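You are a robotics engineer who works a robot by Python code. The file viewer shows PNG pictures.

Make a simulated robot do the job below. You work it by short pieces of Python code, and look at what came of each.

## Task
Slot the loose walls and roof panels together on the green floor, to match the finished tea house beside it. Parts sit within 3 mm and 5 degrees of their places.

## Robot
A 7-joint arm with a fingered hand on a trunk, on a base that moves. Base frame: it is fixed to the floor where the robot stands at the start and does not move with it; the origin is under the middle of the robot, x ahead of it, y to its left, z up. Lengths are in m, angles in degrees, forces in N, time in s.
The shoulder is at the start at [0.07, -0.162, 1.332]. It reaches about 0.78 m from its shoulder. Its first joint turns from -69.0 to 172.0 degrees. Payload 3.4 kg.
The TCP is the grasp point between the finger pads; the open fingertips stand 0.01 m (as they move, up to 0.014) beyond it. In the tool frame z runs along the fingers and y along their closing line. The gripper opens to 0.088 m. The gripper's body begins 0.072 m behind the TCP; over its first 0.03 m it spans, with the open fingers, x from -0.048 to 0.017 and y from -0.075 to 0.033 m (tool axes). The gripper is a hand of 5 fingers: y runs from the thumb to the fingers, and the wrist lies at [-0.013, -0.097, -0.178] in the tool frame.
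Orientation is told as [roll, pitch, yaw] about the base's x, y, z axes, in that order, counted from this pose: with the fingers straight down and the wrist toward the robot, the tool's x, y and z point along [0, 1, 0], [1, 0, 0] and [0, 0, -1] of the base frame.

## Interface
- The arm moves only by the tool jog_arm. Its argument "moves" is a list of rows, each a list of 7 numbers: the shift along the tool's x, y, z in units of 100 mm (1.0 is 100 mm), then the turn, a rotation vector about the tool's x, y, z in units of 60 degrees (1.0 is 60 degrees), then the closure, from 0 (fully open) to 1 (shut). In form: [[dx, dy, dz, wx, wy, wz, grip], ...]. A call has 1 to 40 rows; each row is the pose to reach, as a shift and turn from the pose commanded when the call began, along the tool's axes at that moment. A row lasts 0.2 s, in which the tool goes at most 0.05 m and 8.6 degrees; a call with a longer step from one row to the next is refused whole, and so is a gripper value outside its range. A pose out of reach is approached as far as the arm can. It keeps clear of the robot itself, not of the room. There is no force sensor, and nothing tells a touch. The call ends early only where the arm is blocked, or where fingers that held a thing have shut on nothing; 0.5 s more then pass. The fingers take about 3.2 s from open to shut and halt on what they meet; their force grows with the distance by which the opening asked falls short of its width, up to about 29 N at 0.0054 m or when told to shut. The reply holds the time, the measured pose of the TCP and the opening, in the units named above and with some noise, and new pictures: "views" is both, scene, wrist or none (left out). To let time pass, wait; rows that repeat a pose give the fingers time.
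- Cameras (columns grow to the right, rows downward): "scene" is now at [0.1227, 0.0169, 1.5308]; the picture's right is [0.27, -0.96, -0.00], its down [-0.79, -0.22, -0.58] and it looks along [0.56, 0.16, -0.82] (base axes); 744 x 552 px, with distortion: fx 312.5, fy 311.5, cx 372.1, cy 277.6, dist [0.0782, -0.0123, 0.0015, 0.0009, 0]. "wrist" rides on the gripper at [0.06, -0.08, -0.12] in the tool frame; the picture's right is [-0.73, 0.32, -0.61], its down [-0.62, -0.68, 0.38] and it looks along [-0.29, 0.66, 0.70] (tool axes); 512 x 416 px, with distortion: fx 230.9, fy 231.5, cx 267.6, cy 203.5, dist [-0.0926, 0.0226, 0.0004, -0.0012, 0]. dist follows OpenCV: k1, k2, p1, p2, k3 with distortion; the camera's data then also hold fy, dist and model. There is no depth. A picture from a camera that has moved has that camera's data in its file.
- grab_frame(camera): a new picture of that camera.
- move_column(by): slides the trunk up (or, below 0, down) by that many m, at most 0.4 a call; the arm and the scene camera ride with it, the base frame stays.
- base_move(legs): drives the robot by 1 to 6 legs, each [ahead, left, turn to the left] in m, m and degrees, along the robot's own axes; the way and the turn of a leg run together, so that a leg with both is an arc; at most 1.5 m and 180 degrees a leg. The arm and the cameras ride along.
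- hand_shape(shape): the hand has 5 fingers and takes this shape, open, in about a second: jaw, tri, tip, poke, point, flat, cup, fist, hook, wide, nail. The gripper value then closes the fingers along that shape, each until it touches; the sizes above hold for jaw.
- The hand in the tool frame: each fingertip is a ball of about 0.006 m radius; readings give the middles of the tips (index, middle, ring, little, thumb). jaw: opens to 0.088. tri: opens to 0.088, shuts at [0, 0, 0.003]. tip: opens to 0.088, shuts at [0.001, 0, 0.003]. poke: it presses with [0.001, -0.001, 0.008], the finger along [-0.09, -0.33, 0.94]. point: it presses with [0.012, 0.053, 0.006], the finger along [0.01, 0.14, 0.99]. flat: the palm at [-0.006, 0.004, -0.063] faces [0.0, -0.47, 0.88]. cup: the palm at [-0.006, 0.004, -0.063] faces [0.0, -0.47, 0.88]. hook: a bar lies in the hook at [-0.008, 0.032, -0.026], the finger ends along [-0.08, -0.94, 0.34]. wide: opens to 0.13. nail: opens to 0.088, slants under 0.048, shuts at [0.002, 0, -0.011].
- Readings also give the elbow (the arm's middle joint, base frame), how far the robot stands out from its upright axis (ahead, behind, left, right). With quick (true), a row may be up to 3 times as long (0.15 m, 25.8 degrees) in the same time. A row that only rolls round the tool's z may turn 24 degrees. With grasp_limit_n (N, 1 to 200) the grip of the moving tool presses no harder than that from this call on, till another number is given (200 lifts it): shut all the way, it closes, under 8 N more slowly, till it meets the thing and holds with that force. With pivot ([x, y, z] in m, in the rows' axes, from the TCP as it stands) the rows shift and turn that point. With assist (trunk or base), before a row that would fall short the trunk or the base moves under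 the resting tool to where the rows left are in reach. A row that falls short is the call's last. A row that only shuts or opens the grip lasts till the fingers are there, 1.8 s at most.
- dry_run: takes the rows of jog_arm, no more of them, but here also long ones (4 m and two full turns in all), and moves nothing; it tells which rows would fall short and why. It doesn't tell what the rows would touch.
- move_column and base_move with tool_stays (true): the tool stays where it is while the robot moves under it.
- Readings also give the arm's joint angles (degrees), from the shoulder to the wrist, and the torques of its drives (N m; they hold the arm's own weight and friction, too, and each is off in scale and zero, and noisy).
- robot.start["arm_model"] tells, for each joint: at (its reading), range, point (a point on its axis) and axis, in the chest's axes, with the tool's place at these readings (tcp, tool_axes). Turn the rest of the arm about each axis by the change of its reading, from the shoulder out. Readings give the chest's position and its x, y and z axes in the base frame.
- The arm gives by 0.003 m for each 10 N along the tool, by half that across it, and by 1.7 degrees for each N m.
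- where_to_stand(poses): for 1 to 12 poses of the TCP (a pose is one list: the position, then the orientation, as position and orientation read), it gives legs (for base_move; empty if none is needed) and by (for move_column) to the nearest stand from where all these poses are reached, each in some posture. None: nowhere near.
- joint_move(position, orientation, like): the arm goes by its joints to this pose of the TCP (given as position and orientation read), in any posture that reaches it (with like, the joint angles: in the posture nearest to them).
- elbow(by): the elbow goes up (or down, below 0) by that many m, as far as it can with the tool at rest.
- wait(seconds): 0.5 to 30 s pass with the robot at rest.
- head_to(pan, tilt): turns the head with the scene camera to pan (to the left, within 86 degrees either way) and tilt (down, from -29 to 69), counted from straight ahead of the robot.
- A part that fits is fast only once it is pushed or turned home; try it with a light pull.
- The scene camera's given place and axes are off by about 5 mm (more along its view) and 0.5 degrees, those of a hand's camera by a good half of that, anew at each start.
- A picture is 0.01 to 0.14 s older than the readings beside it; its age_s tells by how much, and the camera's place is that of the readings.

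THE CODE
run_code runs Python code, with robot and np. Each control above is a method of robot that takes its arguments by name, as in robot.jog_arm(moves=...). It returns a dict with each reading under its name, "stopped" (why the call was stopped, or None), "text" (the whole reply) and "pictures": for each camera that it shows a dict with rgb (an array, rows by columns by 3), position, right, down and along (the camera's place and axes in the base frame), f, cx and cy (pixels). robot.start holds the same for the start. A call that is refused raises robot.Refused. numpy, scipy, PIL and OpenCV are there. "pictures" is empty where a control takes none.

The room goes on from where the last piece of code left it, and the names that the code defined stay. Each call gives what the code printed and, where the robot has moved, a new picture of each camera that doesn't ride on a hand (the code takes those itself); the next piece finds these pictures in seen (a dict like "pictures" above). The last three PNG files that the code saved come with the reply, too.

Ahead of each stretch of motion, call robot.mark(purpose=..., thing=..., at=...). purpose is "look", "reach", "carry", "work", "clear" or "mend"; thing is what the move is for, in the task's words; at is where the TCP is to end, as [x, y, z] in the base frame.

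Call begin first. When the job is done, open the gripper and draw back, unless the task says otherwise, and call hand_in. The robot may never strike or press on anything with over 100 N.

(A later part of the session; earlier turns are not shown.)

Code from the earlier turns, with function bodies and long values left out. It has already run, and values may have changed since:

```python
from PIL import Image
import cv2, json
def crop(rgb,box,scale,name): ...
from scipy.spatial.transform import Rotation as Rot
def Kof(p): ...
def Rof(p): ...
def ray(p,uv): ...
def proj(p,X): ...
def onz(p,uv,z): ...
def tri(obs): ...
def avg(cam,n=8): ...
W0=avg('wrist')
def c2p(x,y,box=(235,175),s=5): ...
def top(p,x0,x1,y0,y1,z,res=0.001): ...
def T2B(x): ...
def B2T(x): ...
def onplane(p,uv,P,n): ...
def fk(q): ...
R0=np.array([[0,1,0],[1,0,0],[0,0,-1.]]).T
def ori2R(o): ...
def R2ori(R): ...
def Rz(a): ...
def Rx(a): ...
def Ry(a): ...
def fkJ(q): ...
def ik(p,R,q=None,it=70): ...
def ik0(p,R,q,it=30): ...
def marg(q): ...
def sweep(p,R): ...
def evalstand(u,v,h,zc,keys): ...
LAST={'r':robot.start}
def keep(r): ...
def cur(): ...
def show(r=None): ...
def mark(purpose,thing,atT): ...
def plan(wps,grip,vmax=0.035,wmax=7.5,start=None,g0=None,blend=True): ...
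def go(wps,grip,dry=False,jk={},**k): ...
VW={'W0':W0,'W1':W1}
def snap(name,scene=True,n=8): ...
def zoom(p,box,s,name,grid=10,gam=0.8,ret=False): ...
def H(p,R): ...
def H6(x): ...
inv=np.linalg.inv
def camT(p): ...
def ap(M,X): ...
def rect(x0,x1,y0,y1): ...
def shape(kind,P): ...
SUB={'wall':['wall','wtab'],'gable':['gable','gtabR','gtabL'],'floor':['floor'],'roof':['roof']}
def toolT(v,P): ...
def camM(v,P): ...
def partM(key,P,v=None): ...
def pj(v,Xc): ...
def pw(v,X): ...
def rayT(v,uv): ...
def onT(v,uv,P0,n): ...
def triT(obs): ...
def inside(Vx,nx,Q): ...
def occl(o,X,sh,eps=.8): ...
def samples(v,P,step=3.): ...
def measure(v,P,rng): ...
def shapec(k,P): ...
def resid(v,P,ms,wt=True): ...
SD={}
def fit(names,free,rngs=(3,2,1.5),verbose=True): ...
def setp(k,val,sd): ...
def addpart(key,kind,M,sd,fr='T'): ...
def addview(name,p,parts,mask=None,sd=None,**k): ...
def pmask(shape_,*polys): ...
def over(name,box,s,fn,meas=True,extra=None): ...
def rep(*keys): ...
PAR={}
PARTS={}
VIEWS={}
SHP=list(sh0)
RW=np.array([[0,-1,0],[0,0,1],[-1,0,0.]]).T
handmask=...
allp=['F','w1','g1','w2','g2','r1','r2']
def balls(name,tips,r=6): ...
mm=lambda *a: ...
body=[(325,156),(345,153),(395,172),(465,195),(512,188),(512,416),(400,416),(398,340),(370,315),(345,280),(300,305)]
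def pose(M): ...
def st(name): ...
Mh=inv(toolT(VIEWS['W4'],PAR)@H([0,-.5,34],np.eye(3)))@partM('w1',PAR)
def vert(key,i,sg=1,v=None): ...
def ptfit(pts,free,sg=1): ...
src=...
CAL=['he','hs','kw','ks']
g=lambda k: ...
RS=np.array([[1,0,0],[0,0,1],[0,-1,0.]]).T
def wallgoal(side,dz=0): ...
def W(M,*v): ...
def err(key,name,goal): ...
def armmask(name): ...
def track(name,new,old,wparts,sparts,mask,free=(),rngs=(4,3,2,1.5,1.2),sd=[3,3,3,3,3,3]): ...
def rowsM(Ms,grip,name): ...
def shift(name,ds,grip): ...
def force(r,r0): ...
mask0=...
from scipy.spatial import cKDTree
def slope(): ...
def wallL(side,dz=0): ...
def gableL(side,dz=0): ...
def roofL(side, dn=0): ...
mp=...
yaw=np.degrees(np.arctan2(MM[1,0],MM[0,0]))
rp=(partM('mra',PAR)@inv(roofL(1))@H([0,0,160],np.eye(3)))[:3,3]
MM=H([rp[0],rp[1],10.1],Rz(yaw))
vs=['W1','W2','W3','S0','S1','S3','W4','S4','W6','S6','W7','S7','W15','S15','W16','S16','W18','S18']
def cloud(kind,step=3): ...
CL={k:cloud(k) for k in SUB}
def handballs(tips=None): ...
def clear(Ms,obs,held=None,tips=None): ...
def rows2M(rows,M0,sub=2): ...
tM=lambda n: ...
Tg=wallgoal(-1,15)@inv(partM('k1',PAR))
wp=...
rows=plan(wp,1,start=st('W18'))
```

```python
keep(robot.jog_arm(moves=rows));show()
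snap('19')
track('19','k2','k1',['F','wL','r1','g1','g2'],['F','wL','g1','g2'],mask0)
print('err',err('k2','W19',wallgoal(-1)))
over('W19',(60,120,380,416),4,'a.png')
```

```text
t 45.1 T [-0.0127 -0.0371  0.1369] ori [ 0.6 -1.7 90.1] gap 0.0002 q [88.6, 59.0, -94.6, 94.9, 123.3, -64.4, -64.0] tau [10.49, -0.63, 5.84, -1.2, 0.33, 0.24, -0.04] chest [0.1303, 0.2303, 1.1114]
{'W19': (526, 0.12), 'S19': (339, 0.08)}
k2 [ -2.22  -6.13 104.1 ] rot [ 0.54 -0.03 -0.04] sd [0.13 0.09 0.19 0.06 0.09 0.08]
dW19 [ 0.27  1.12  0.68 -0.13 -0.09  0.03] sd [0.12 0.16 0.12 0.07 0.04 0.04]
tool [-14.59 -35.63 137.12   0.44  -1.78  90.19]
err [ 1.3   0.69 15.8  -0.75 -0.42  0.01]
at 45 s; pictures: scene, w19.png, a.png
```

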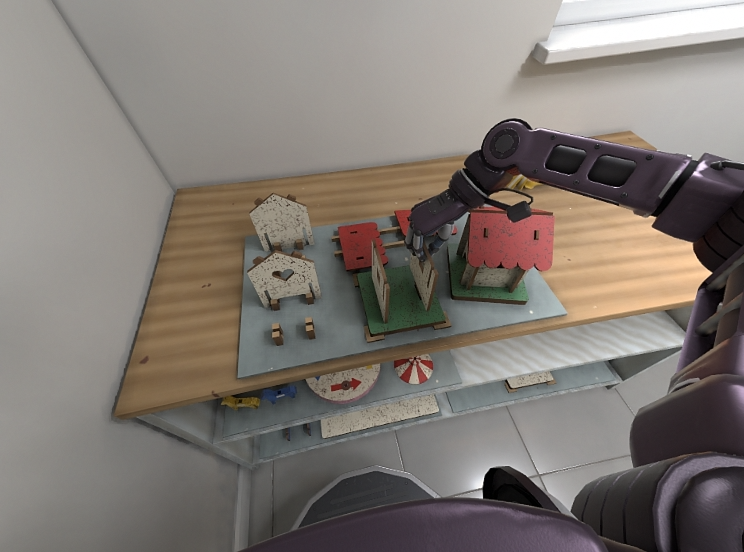

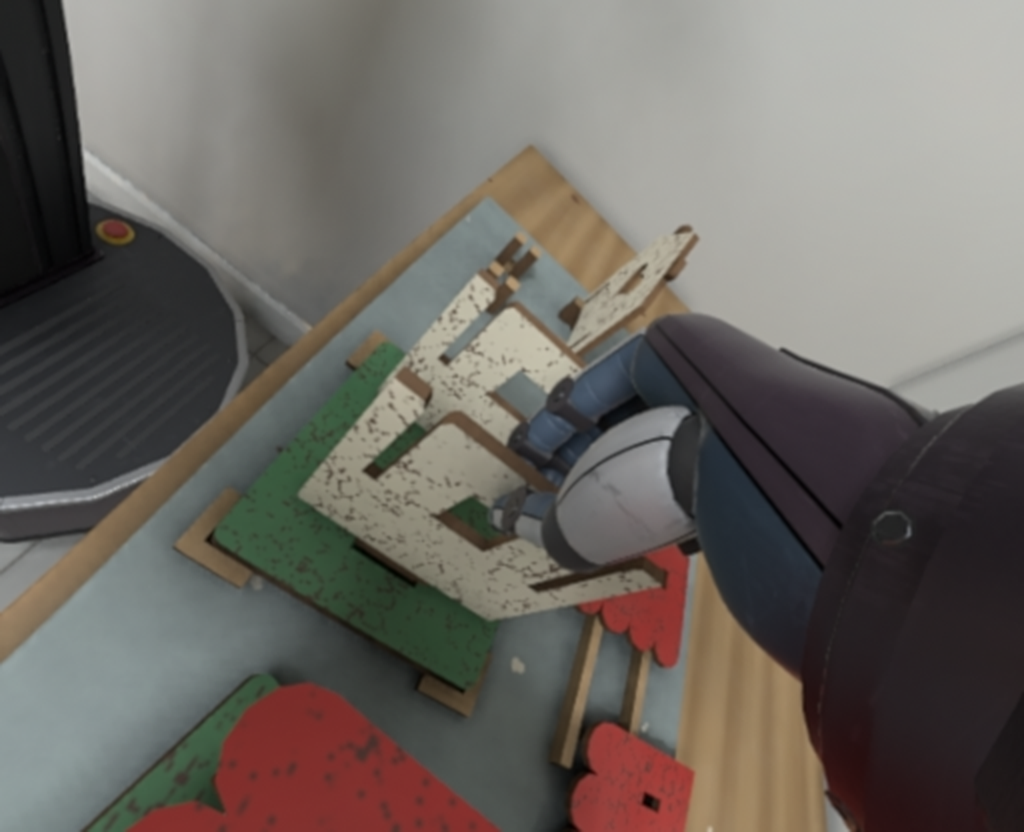

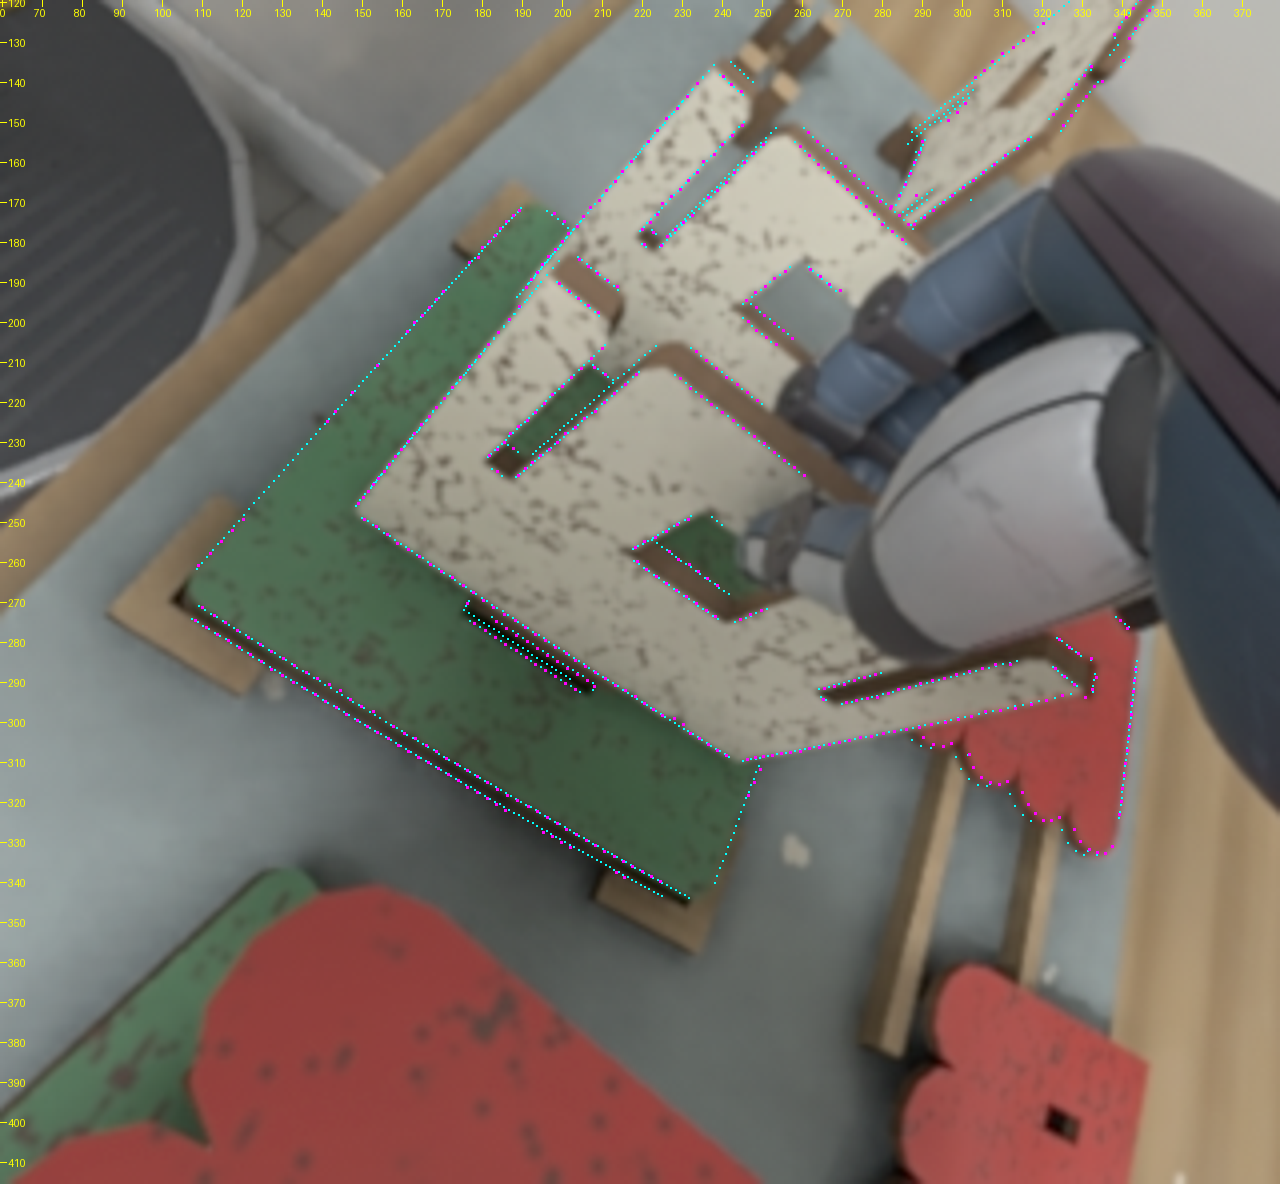

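```python
Hi=inv(partM('k2',PAR))
keep(robot.jog_arm(moves=rowsM([wallgoal(-1,d)@Hi for d in(13,11)],1,'W19')));show()
snap('20')
track('20','k3','k2',['F','wL','r1','g1','g2'],['F','wL','g1','g2'],mask0)
e=err('k3','W20',wallgoal(-1));print('err',e)
if np.abs(e[:2]).max()<1.3 and np.abs(e[3:]).max()<1.2:
    Hi=inv(partM('k3',PAR));mark('work','second side wall',(wallgoal(-1,0)@Hi)[:3,3]/1000)
    r=keep(robot.jog_arm(moves=rowsM([wallgoal(-1,d)@Hi for d in(10.3,8.5,6)],1,'W20')));show();print(force(r,VW['W20']['rd']))
    snap('21')
    track('21','k4','k3',['F','wL','r1','g1','g2'],['F','wL','g1','g2'],mask0)
    print('err',err('k4','W21',wallgoal(-1)))
    zoom(VIEWS['W21'],(130,220,260,340),8,'b.png',gam=.5)
```

```text
t 45.8 T [-0.0144 -0.0399  0.1328] ori [ 1.  -2.3 90.1] gap 0.0002 q [87.6, 59.1, -94.4, 94.1, 124.1, -64.3, -65.2] tau [10.44, -0.47, 5.41, -0.78, 0.28, 0.36, -0.01] chest [0.1302, 0.2303, 1.1114]
{'W20': (516, 0.13), 'S20': (338, 0.08)}
k3 [ -2.13  -6.21 103.94] rot [ 0.01  0.04 -0.05] sd [0.13 0.09 0.19 0.06 0.09 0.08]
dW20 [ 0.25 -0.18 -0.18 -0.07 -0.11 -0.04] sd [0.11 0.15 0.12 0.07 0.04 0.04]
tool [-15.22 -37.15 132.1    0.87  -2.35  90.13]
err [-0.19  0.1  10.9  -0.2   0.05  0.02]
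t 46.8 T [-0.0151 -0.0405  0.1279] ori [ 1.  -2.9 90.1] gap 0.0002 q [86.7, 59.2, -94.2, 93.8, 124.4, -63.8, -66.2] tau [10.52, -0.35, 5.49, -0.83, 0.3, 0.31, -0.06] chest [0.1302, 0.2303, 1.1114]
[-0.1 -0.3  0.3]
{'W21': (505, 0.11), 'S21': (338, 0.08)}
k4 [ -2.11  -6.51 103.92] rot [0.17 0.02 0.02] sd [0.13 0.09 0.19 0.06 0.09 0.08]
dW21 [ 0.02  1.18  0.18 -0.1  -0.12 -0.07] sd [0.11 0.14 0.12 0.07 0.04 0.04]
tool [-15.36 -37.65 127.43   0.8   -2.89  90.1 ]
err [-0.24  0.3   6.22  0.18 -0.   -0.04]
at 47 s; pictures: scene, w20.png, w21.png, b.png
```

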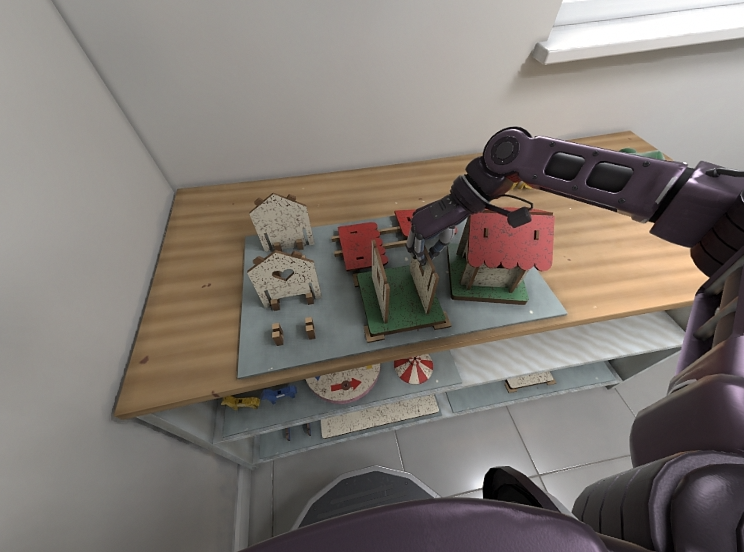

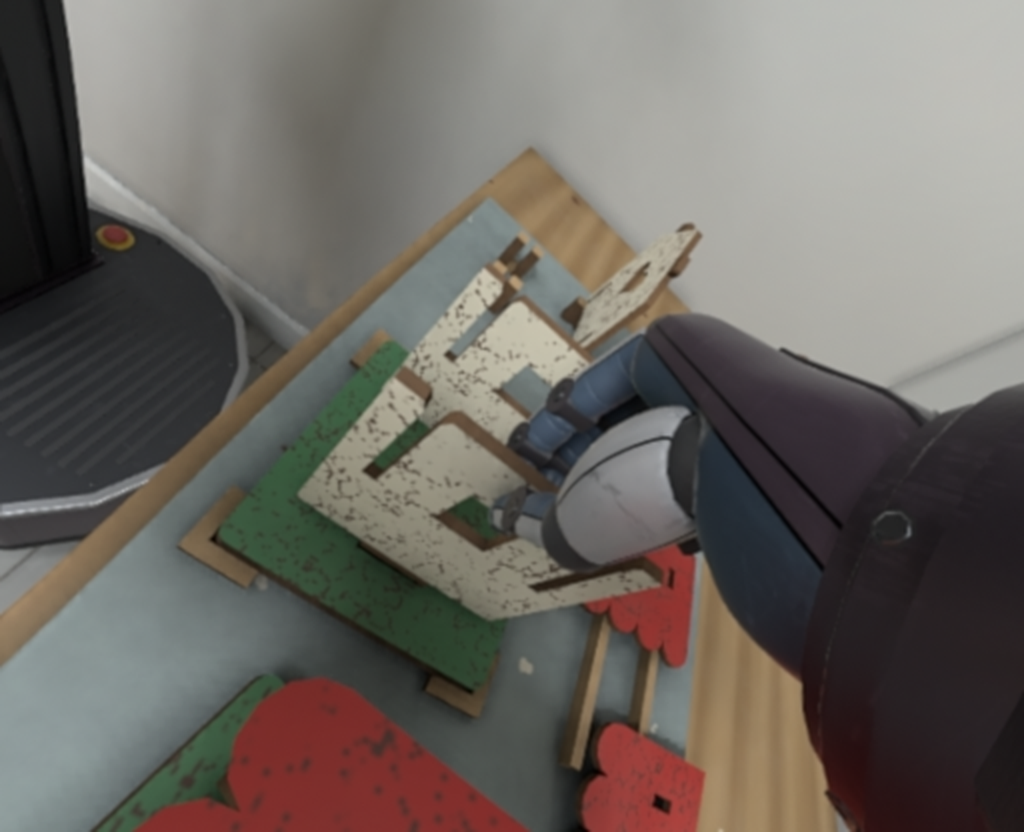

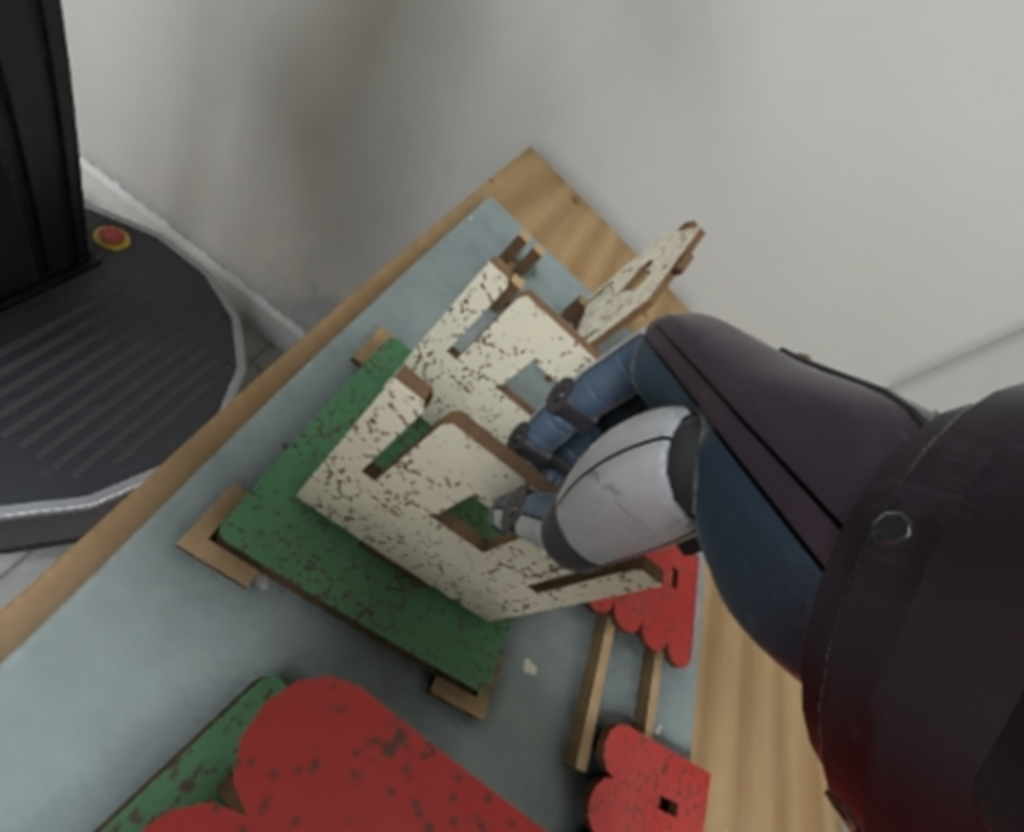

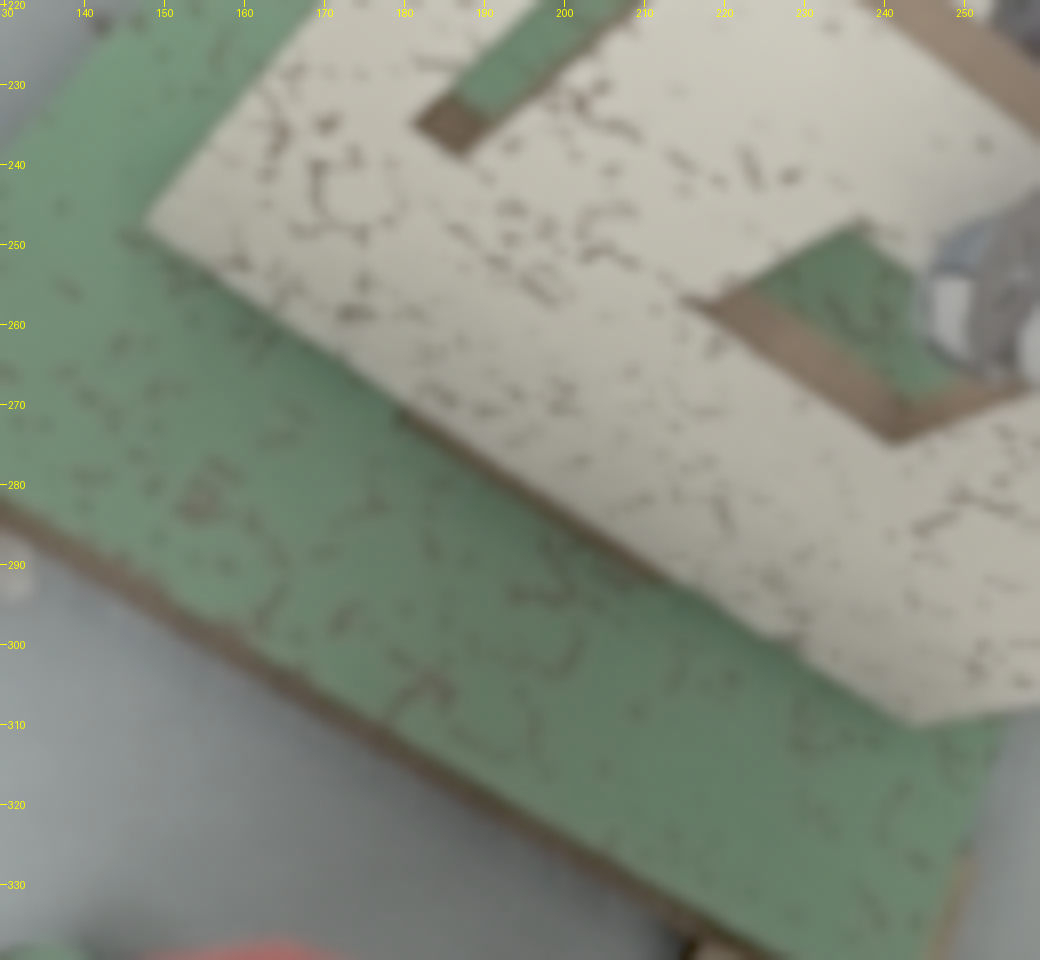

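```python
r=keep(robot.jog_arm(moves=shift('W21',[[0,0,-d] for d in(3,6,8.7)],1)));show();print(force(r,VW['W20']['rd']))
snap('22')
track('22','k5','k4',['F','wL','r1','g1','g2'],['F','wL','g1','g2'],mask0)
e=err('k5','W22',wallgoal(-1));print('err',e)
if abs(e[2])<.8:
    mark('clear','second side wall',mm(-15,-38,155))
    rows=shift('W22',[[0,0,0]],.8)+shift('W22',[[0,0,4]],.72)+shift('W22',[[0,0,18],[0,0,38]],.62)
    keep(robot.jog_arm(moves=rows));show()
    snap('23')
    addpart('wR','wall',wallgoal(-1),[1,1,.5,5,.5,2])
    mask33=pmask((416,512),[(252,216),(264,196),(288,174),(315,164)]+body+[(275,303),(250,299),(233,288),(232,272),(242,266),(272,266),(283,240),(270,238),(254,226)])
    track('23',None,None,['F','wL','wR','r1','g1','g2','r2','mra','mrb'],['F','wL','wR','g1','g2'],mask33,free=['wR'])
    print('err',err('wR','W23',wallgoal(-1)))
    over('W23',(60,100,400,416),3,'a.png')
```

```text
t 47.7 T [-0.0146 -0.039   0.1217] ori [ 0.9 -2.9 90.1] gap 0.0002 q [85.7, 59.1, -94.2, 93.6, 124.1, -63.1, -66.8] tau [8.86, -0.39, 4.48, -0.81, -0.05, 0.17, 0.0] chest [0.1278, 0.231, 1.1113]
[-0.4 -0.3 -3. ]
{'W22': (526, 0.1), 'S22': (335, 0.09)}
k5 [ -2.17  -7.24 103.55] rot [ 0.43 -0.03 -0.02] sd [0.13 0.09 0.19 0.06 0.09 0.08]
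dW22 [-1.3  -0.58  0.32 -0.   -0.2   0.01] sd [0.1  0.13 0.11 0.07 0.04 0.04]
tool [-15.83 -37.06 120.8    0.72  -2.94  90.14]
err [-0.49  0.23 -0.08 -0.21 -0.11  0.03]
t 49.6 T [-0.0143 -0.0409  0.1564] ori [ 0.9 -2.9 90.1] gap 0.0342 q [89.1, 59.6, -91.9, 94.5, 124.7, -67.2, -63.4] tau [10.55, -0.37, 5.4, -0.98, 0.33, 0.19, -0.07] chest [0.1283, 0.231, 1.1112]
{'W23': (589, 0.14), 'S23': (353, 0.08)}
wR [-14.76 -39.15  16.96] rot [ 0.11 -0.07  0.01] sd [0.18 0.12 0.23 0.08 0.13 0.1 ]
dW23 [-0.47  0.87  0.   -0.14 -0.09 -0.18] sd [0.07 0.04 0.13 0.03 0.03 0.02]
tool [-15.31 -38.06 156.72   0.86  -2.99  90.2 ]
err [-0.29  0.05 -0.12  0.11 -0.07  0.01]
at 50 s; pictures: scene, w22.png, w23.png, a.png
```

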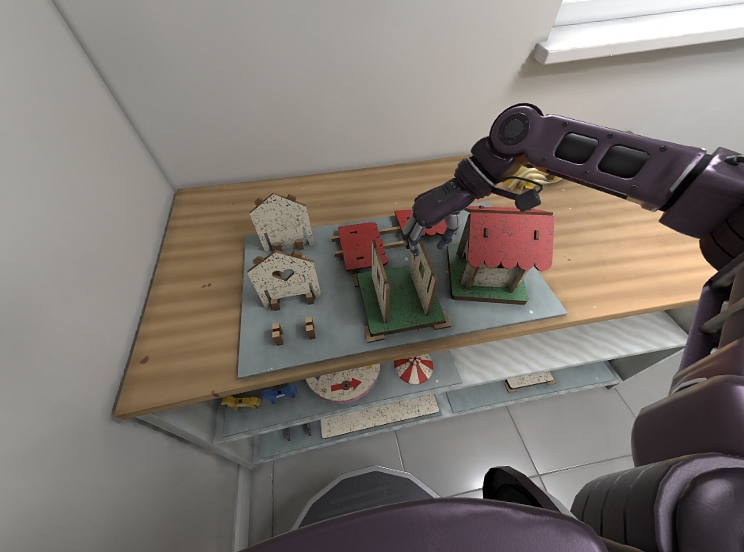

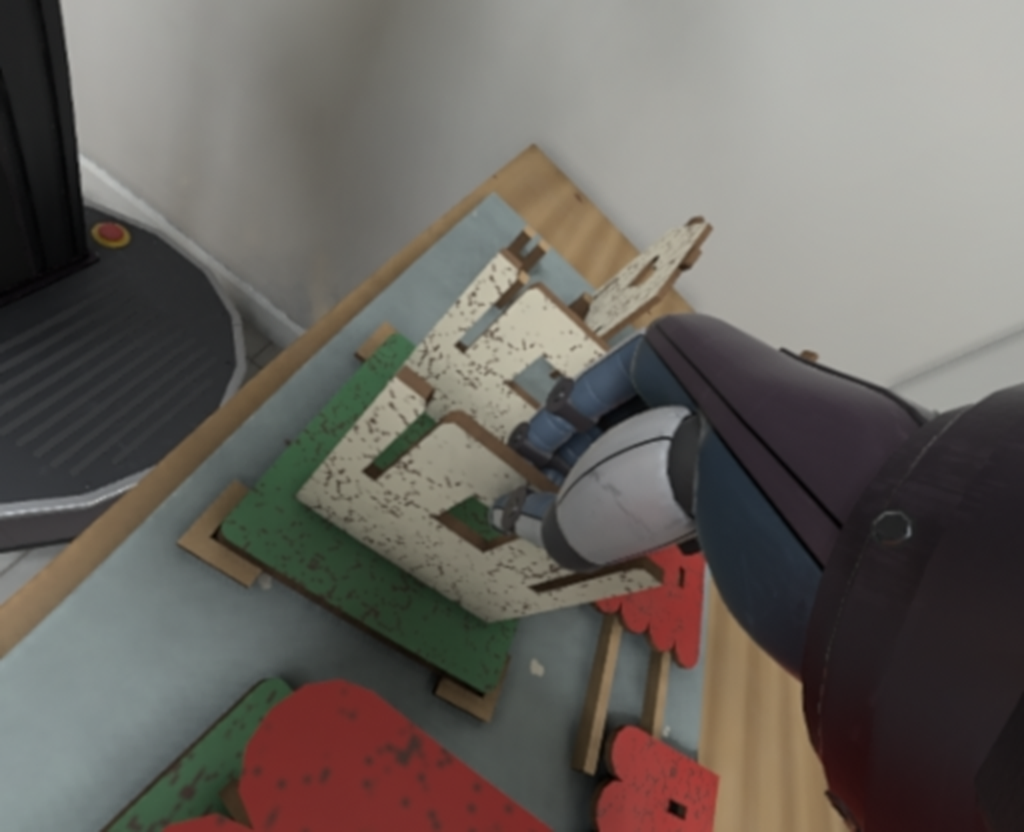

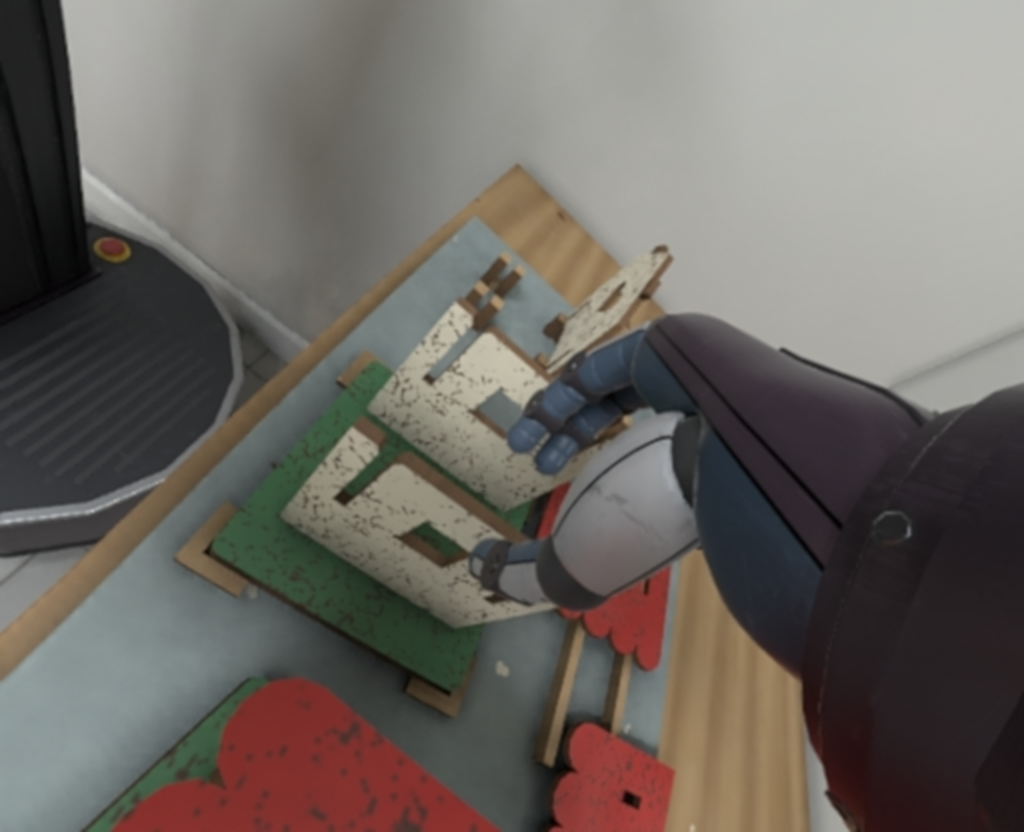

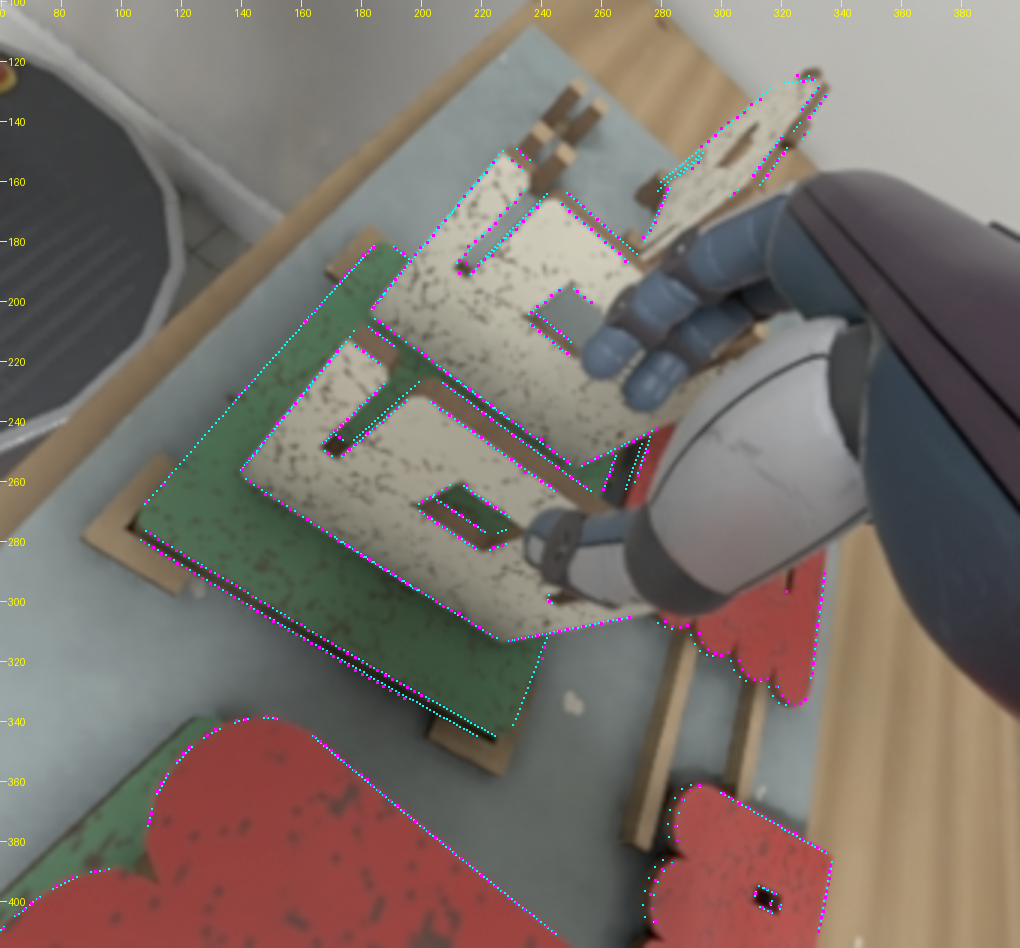

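```python
addview('W0',W0,list(mp),handmask,sd=[4,4,1,.3,.3,.3]);fit(['W0'],['dW0'],rngs=(4,3,2))
def rectify(name,key,obs,res=.4):
    v=VIEWS[name];xs=np.arange(75,-75,-res);X,Y=np.meshgrid(xs,xs,indexing='ij');P=ap(partM(key,PAR),np.c_[X.ravel(),Y.ravel(),np.full(X.size,g('Ft')/2)])
    uv=pw(v,P).astype(np.float32);C=camM(v,PAR)[:3,3];ok=np.ones(len(P),bool)
    for k in obs:
        Mi=inv(partM(k,PAR,v));ok&=~occl(ap(Mi,C),ap(Mi,P),shape(PARTS[k][0],PAR))
    uv=uv.reshape(*X.shape,2);im=cv2.remap(v['rgb'],uv[...,0],uv[...,1],cv2.INTER_CUBIC).astype(np.float32)
    ok=ok.reshape(X.shape)&(cv2.remap(v['mask'].astype(np.uint8),uv[...,0],uv[...,1],cv2.INTER_NEAREST)>0)&(np.abs(X)<73)&(np.abs(Y)<73)
    ok=cv2.erode(ok.astype(np.uint8),np.ones((9,9),np.uint8))>0
    f=(im[...,0]+1)/(im[...,1]+1);w=ok.astype(np.float32);f=(f-cv2.GaussianBlur(f*w,(0,0),12)/(cv2.GaussianBlur(w,(0,0),12)+1e-6))*w
    return f,w
def comb(l): w=sum(x[1] for x in l);return sum(x[0] for x in l)/np.maximum(w,1),w>0
A,wa=comb([rectify('W1','F',[]),rectify('W3','F',[]),rectify('W6','F',['h1'])])
ob=[k for k in mp if k!='mF']
B,wb=comb([rectify('W0','mF',ob),rectify('W3','mF',ob),rectify('W2','mF',ob)])
for k in range(4):
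  for fl in (0,1):
    a=np.rot90(A,k);a=a[::-1] if fl else a
    c=cv2.matchTemplate(np.pad(a,8).astype(np.float32),B.astype(np.float32),cv2.TM_CCORR)/np.sqrt((a[wb]**2).sum()*(B**2).sum());print(k,fl,c.max().round(2),np.unravel_index(c.argmax(),c.shape))
Image.fromarray(np.clip(128-np.hstack([A,B])*700,0,255).astype(np.uint8)).resize((1500,750)).save('a.png')
```

```text
{'W0': (124, 0.09)}
0 0 0.07 (np.int64(16), np.int64(7))
0 1 0.04 (np.int64(13), np.int64(0))
1 0 -0.0 (np.int64(0), np.int64(16))
1 1 0.1 (np.int64(0), np.int64(11))
2 0 0.2 (np.int64(5), np.int64(8))
2 1 0.05 (np.int64(0), np.int64(7))
3 0 0.1 (np.int64(0), np.int64(16))
3 1 0.01 (np.int64(0), np.int64(8))
at 50 s; pictures: a.png
```

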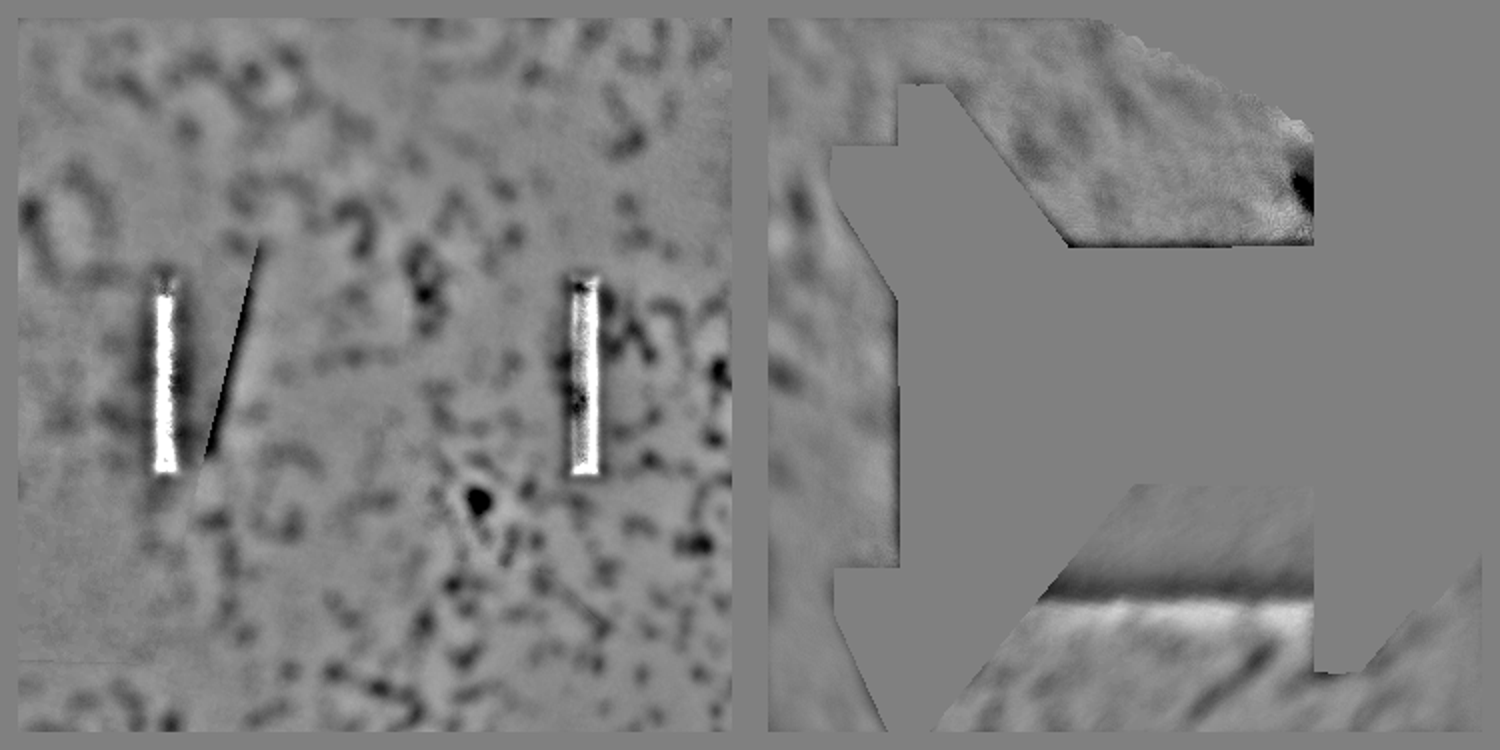

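```python
src=src.replace("elif kind=='gable':\n","elif kind in('gable','gable0'):\n        gm=g('gm') if kind=='gable' else 0\n").replace("(-s+w,g('gm')+c,0),(-s+w+c,g('gm'),1),(s-w-c,g('gm'),0),(s-w,g('gm')+c,1)","(-s+w,gm+c,0),(-s+w+c,gm,1),(s-w-c,gm,0),(s-w,gm+c,1)").replace("SUB={","SUB={'gable0':['gable0','gtabR','gtabL'],")
exec(src);open('lib.py','w').write(src)
for k in('g2','mgb'):PARTS[k]=('gable0',)+PARTS[k][1:]
CL={k:cloud(k) for k in SUB}
mark('reach','plain gable wall',mm(186,217,139.5))
wp=[(mm(10,10,185),Rz(78)@R0),(mm(170,195,197),Rz(5)@R0),(mm(186,217,178),Rz(-.15)@R0,.02)]
rows=plan(wp,.62,start=st('W23'));clear(rows2M(rows,tM('W23')),['g1','g2','wL','wR','mra','mrb']);print(robot.dry_run(moves=rows)['text'])
keep(robot.jog_arm(moves=rows));show()
snap('24')
track('24',None,None,['r1','r2','g2'],['F','wL','wR','g1','g2'],mask33)
over('W24',(60,100,400,416),3,'a.png',extra=balls('W24',LAST['r']['fingertips']))
```

```text
{'g2': (20, 'f0', 29), 'wL': (41, 'f0', 4), 'wR': (23, 'f4', 1)}
every row is in reach
fingertips at the last pose, as now bent (base frame): [[0.78, 0.463, 0.939], [0.784, 0.45, 0.939], [0.759, 0.43, 0.989], [0.761, 0.42, 0.994], [0.737, 0.445, 0.94]]
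t 53.0 T [0.1866 0.2164 0.176 ] ori [-0.1  0.2  0.1] gap 0.0343 q [99.3, -4.0, -111.1, 47.4, 80.3, -58.2, 59.0] tau [15.36, 0.55, 3.41, -2.36, -0.51, 0.41, 0.0] chest [0.129, 0.232, 1.1125]
{'W24': (273, 0.16), 'S24': (279, 0.08)}
dW24 [-0.48 -0.57  0.47  0.02 -0.03  0.03] sd [0.13 0.17 0.28 0.06 0.05 0.04]
tool [185.79 216.64 175.91  -0.16   0.24   0.04]
at 53 s; pictures: scene, w24.png, a.png
```

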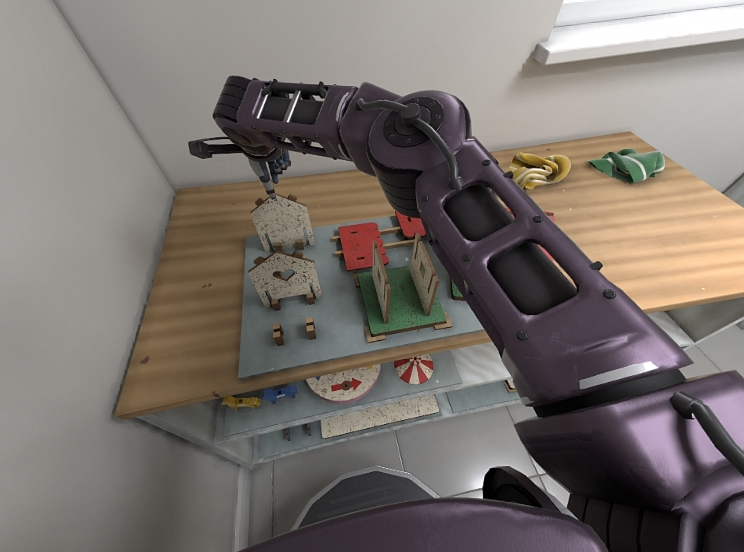

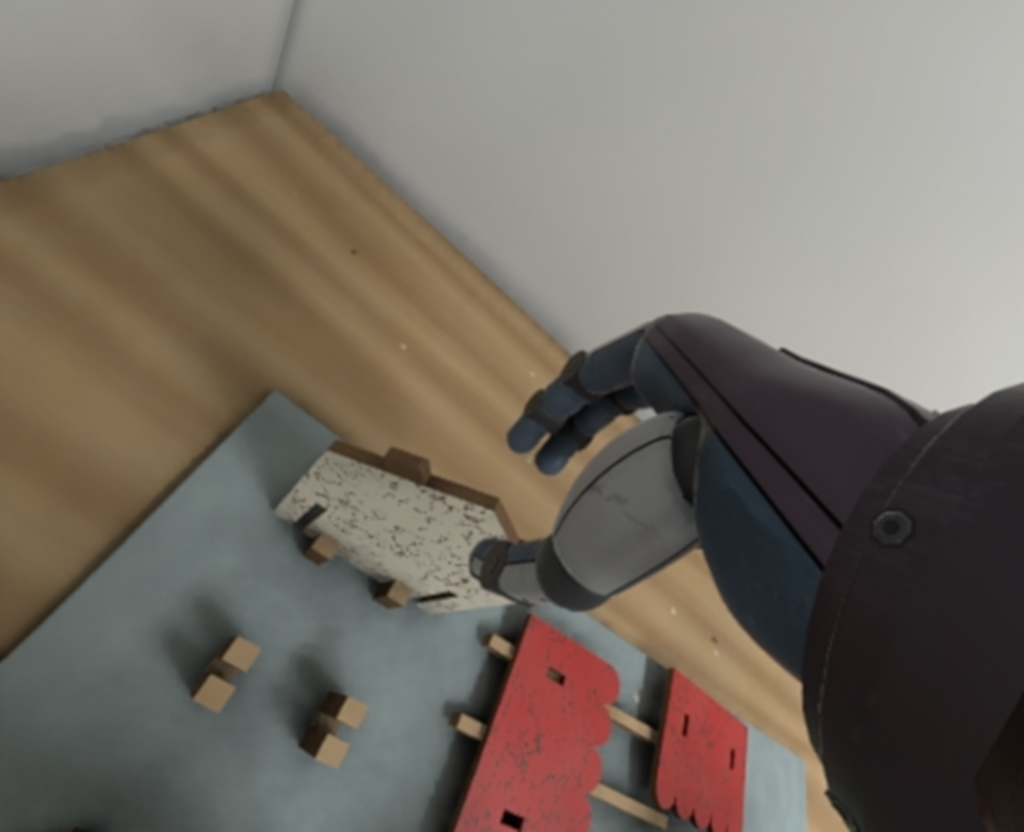

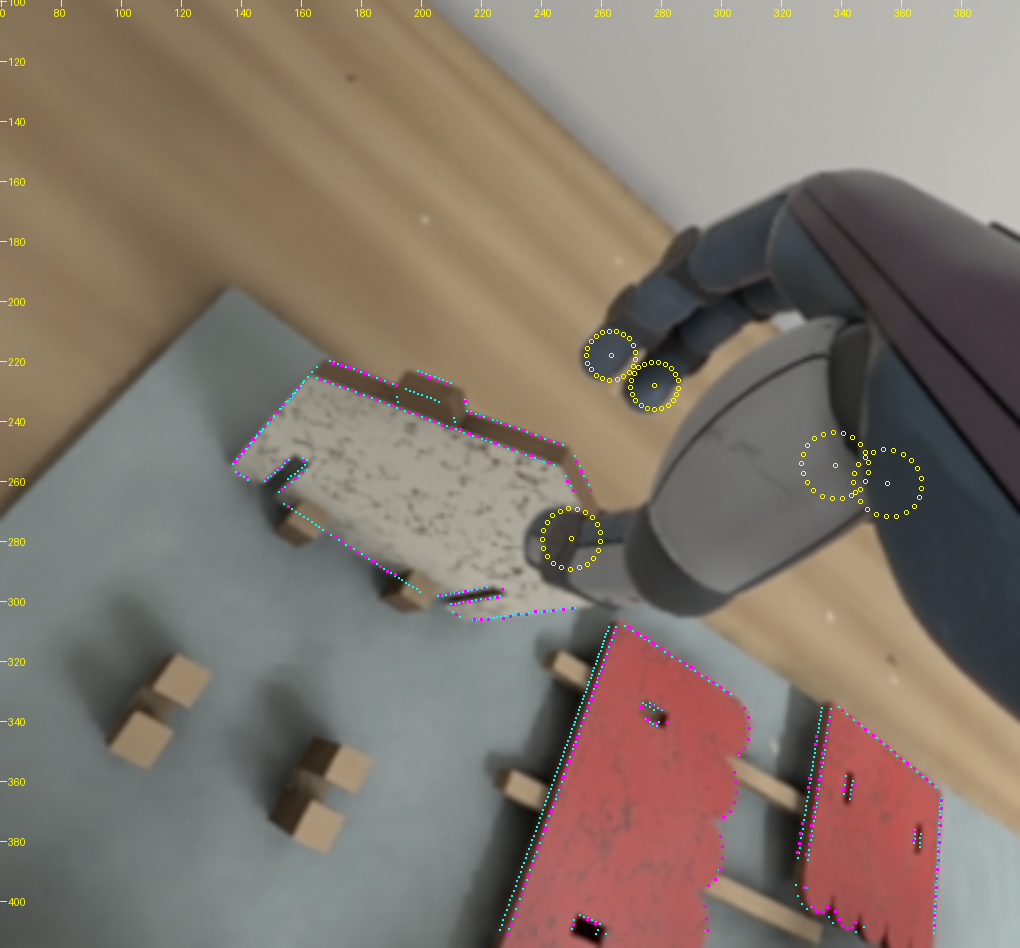

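```python
rows=plan([(mm(186.2,216.6,140),Rz(-.15)@R0)],.78,g0=.62,start=st('W24'),vmax=.015)
rows+=[rows[-1][:6]+[1.0]]
keep(robot.jog_arm(moves=rows));show();print(LAST['r']['fingertips'])
mark('carry','plain gable wall',mm(27,2.5,155))
keep(robot.jog_arm(moves=[[0,0,-d,0,0,0,1] for d in(.08,.22,.4,.5)]));show();print(LAST['r']['fingertips'])
snap('25')
addpart('m0','gable0',H([0,-3,137],Mh[:3,:3]),[3]*6,'tool')
track('25','m1','m0',['r1','r2'],['F','wL','wR','g1'],mask0,rngs=(8,6,4,3,2,1.5,1.2),sd=[5,10,5,8,5,5])
over('W25',(100,120,380,416),4,'a.png',extra=balls('W25',LAST['r']['fingertips']))
```

```text
t 55.4 T [0.1875 0.217  0.1386] ori [0.  0.  0.1] gap 0.0065 q [93.3, -3.5, -106.2, 46.8, 71.7, -58.2, 60.1] tau [15.91, 0.49, 3.5, -2.05, -0.45, 0.3, -0.03] chest [0.129, 0.2332, 1.1116]
[[0.0084, 0.0084, 0.0016], [-0.0081, 0.0076, 0.0018], [-0.0214, -0.006, -0.0518], [-0.0293, -0.0066, -0.0561], [-0.0005, -0.0035, 0.0009]]
t 56.9 T [0.1872 0.2176 0.1893] ori [-0.1  0.1 -0.4] gap 0.0069 q [94.3, -2.7, -94.3, 46.9, 66.2, -66.8, 55.9] tau [16.31, -0.42, 4.02, -1.5, -0.45, 0.48, -0.05] chest [0.1282, 0.2317, 1.1119]
[[0.0065, 0.0072, 0.0025], [-0.0078, 0.0071, 0.0021], [-0.0213, -0.0041, -0.0545], [-0.0316, -0.0041, -0.0587], [0.0001, -0.0043, 0.0002]]
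{'W25': (307, 0.16), 'S25': (300, 0.08)}
m1 [ -2.31 -10.57 137.19] rot [ 4.8  -1.11  4.5 ] sd [0.14 0.13 0.3  0.09 0.12 0.11]
dW25 [ 0.77  0.09  0.05 -0.02 -0.02 -0.03] sd [0.23 0.36 0.35 0.09 0.05 0.06]
tool [186.45 216.33 190.12  -0.11   0.1   -0.36]
at 57 s; pictures: scene, w25.png, a.png
```

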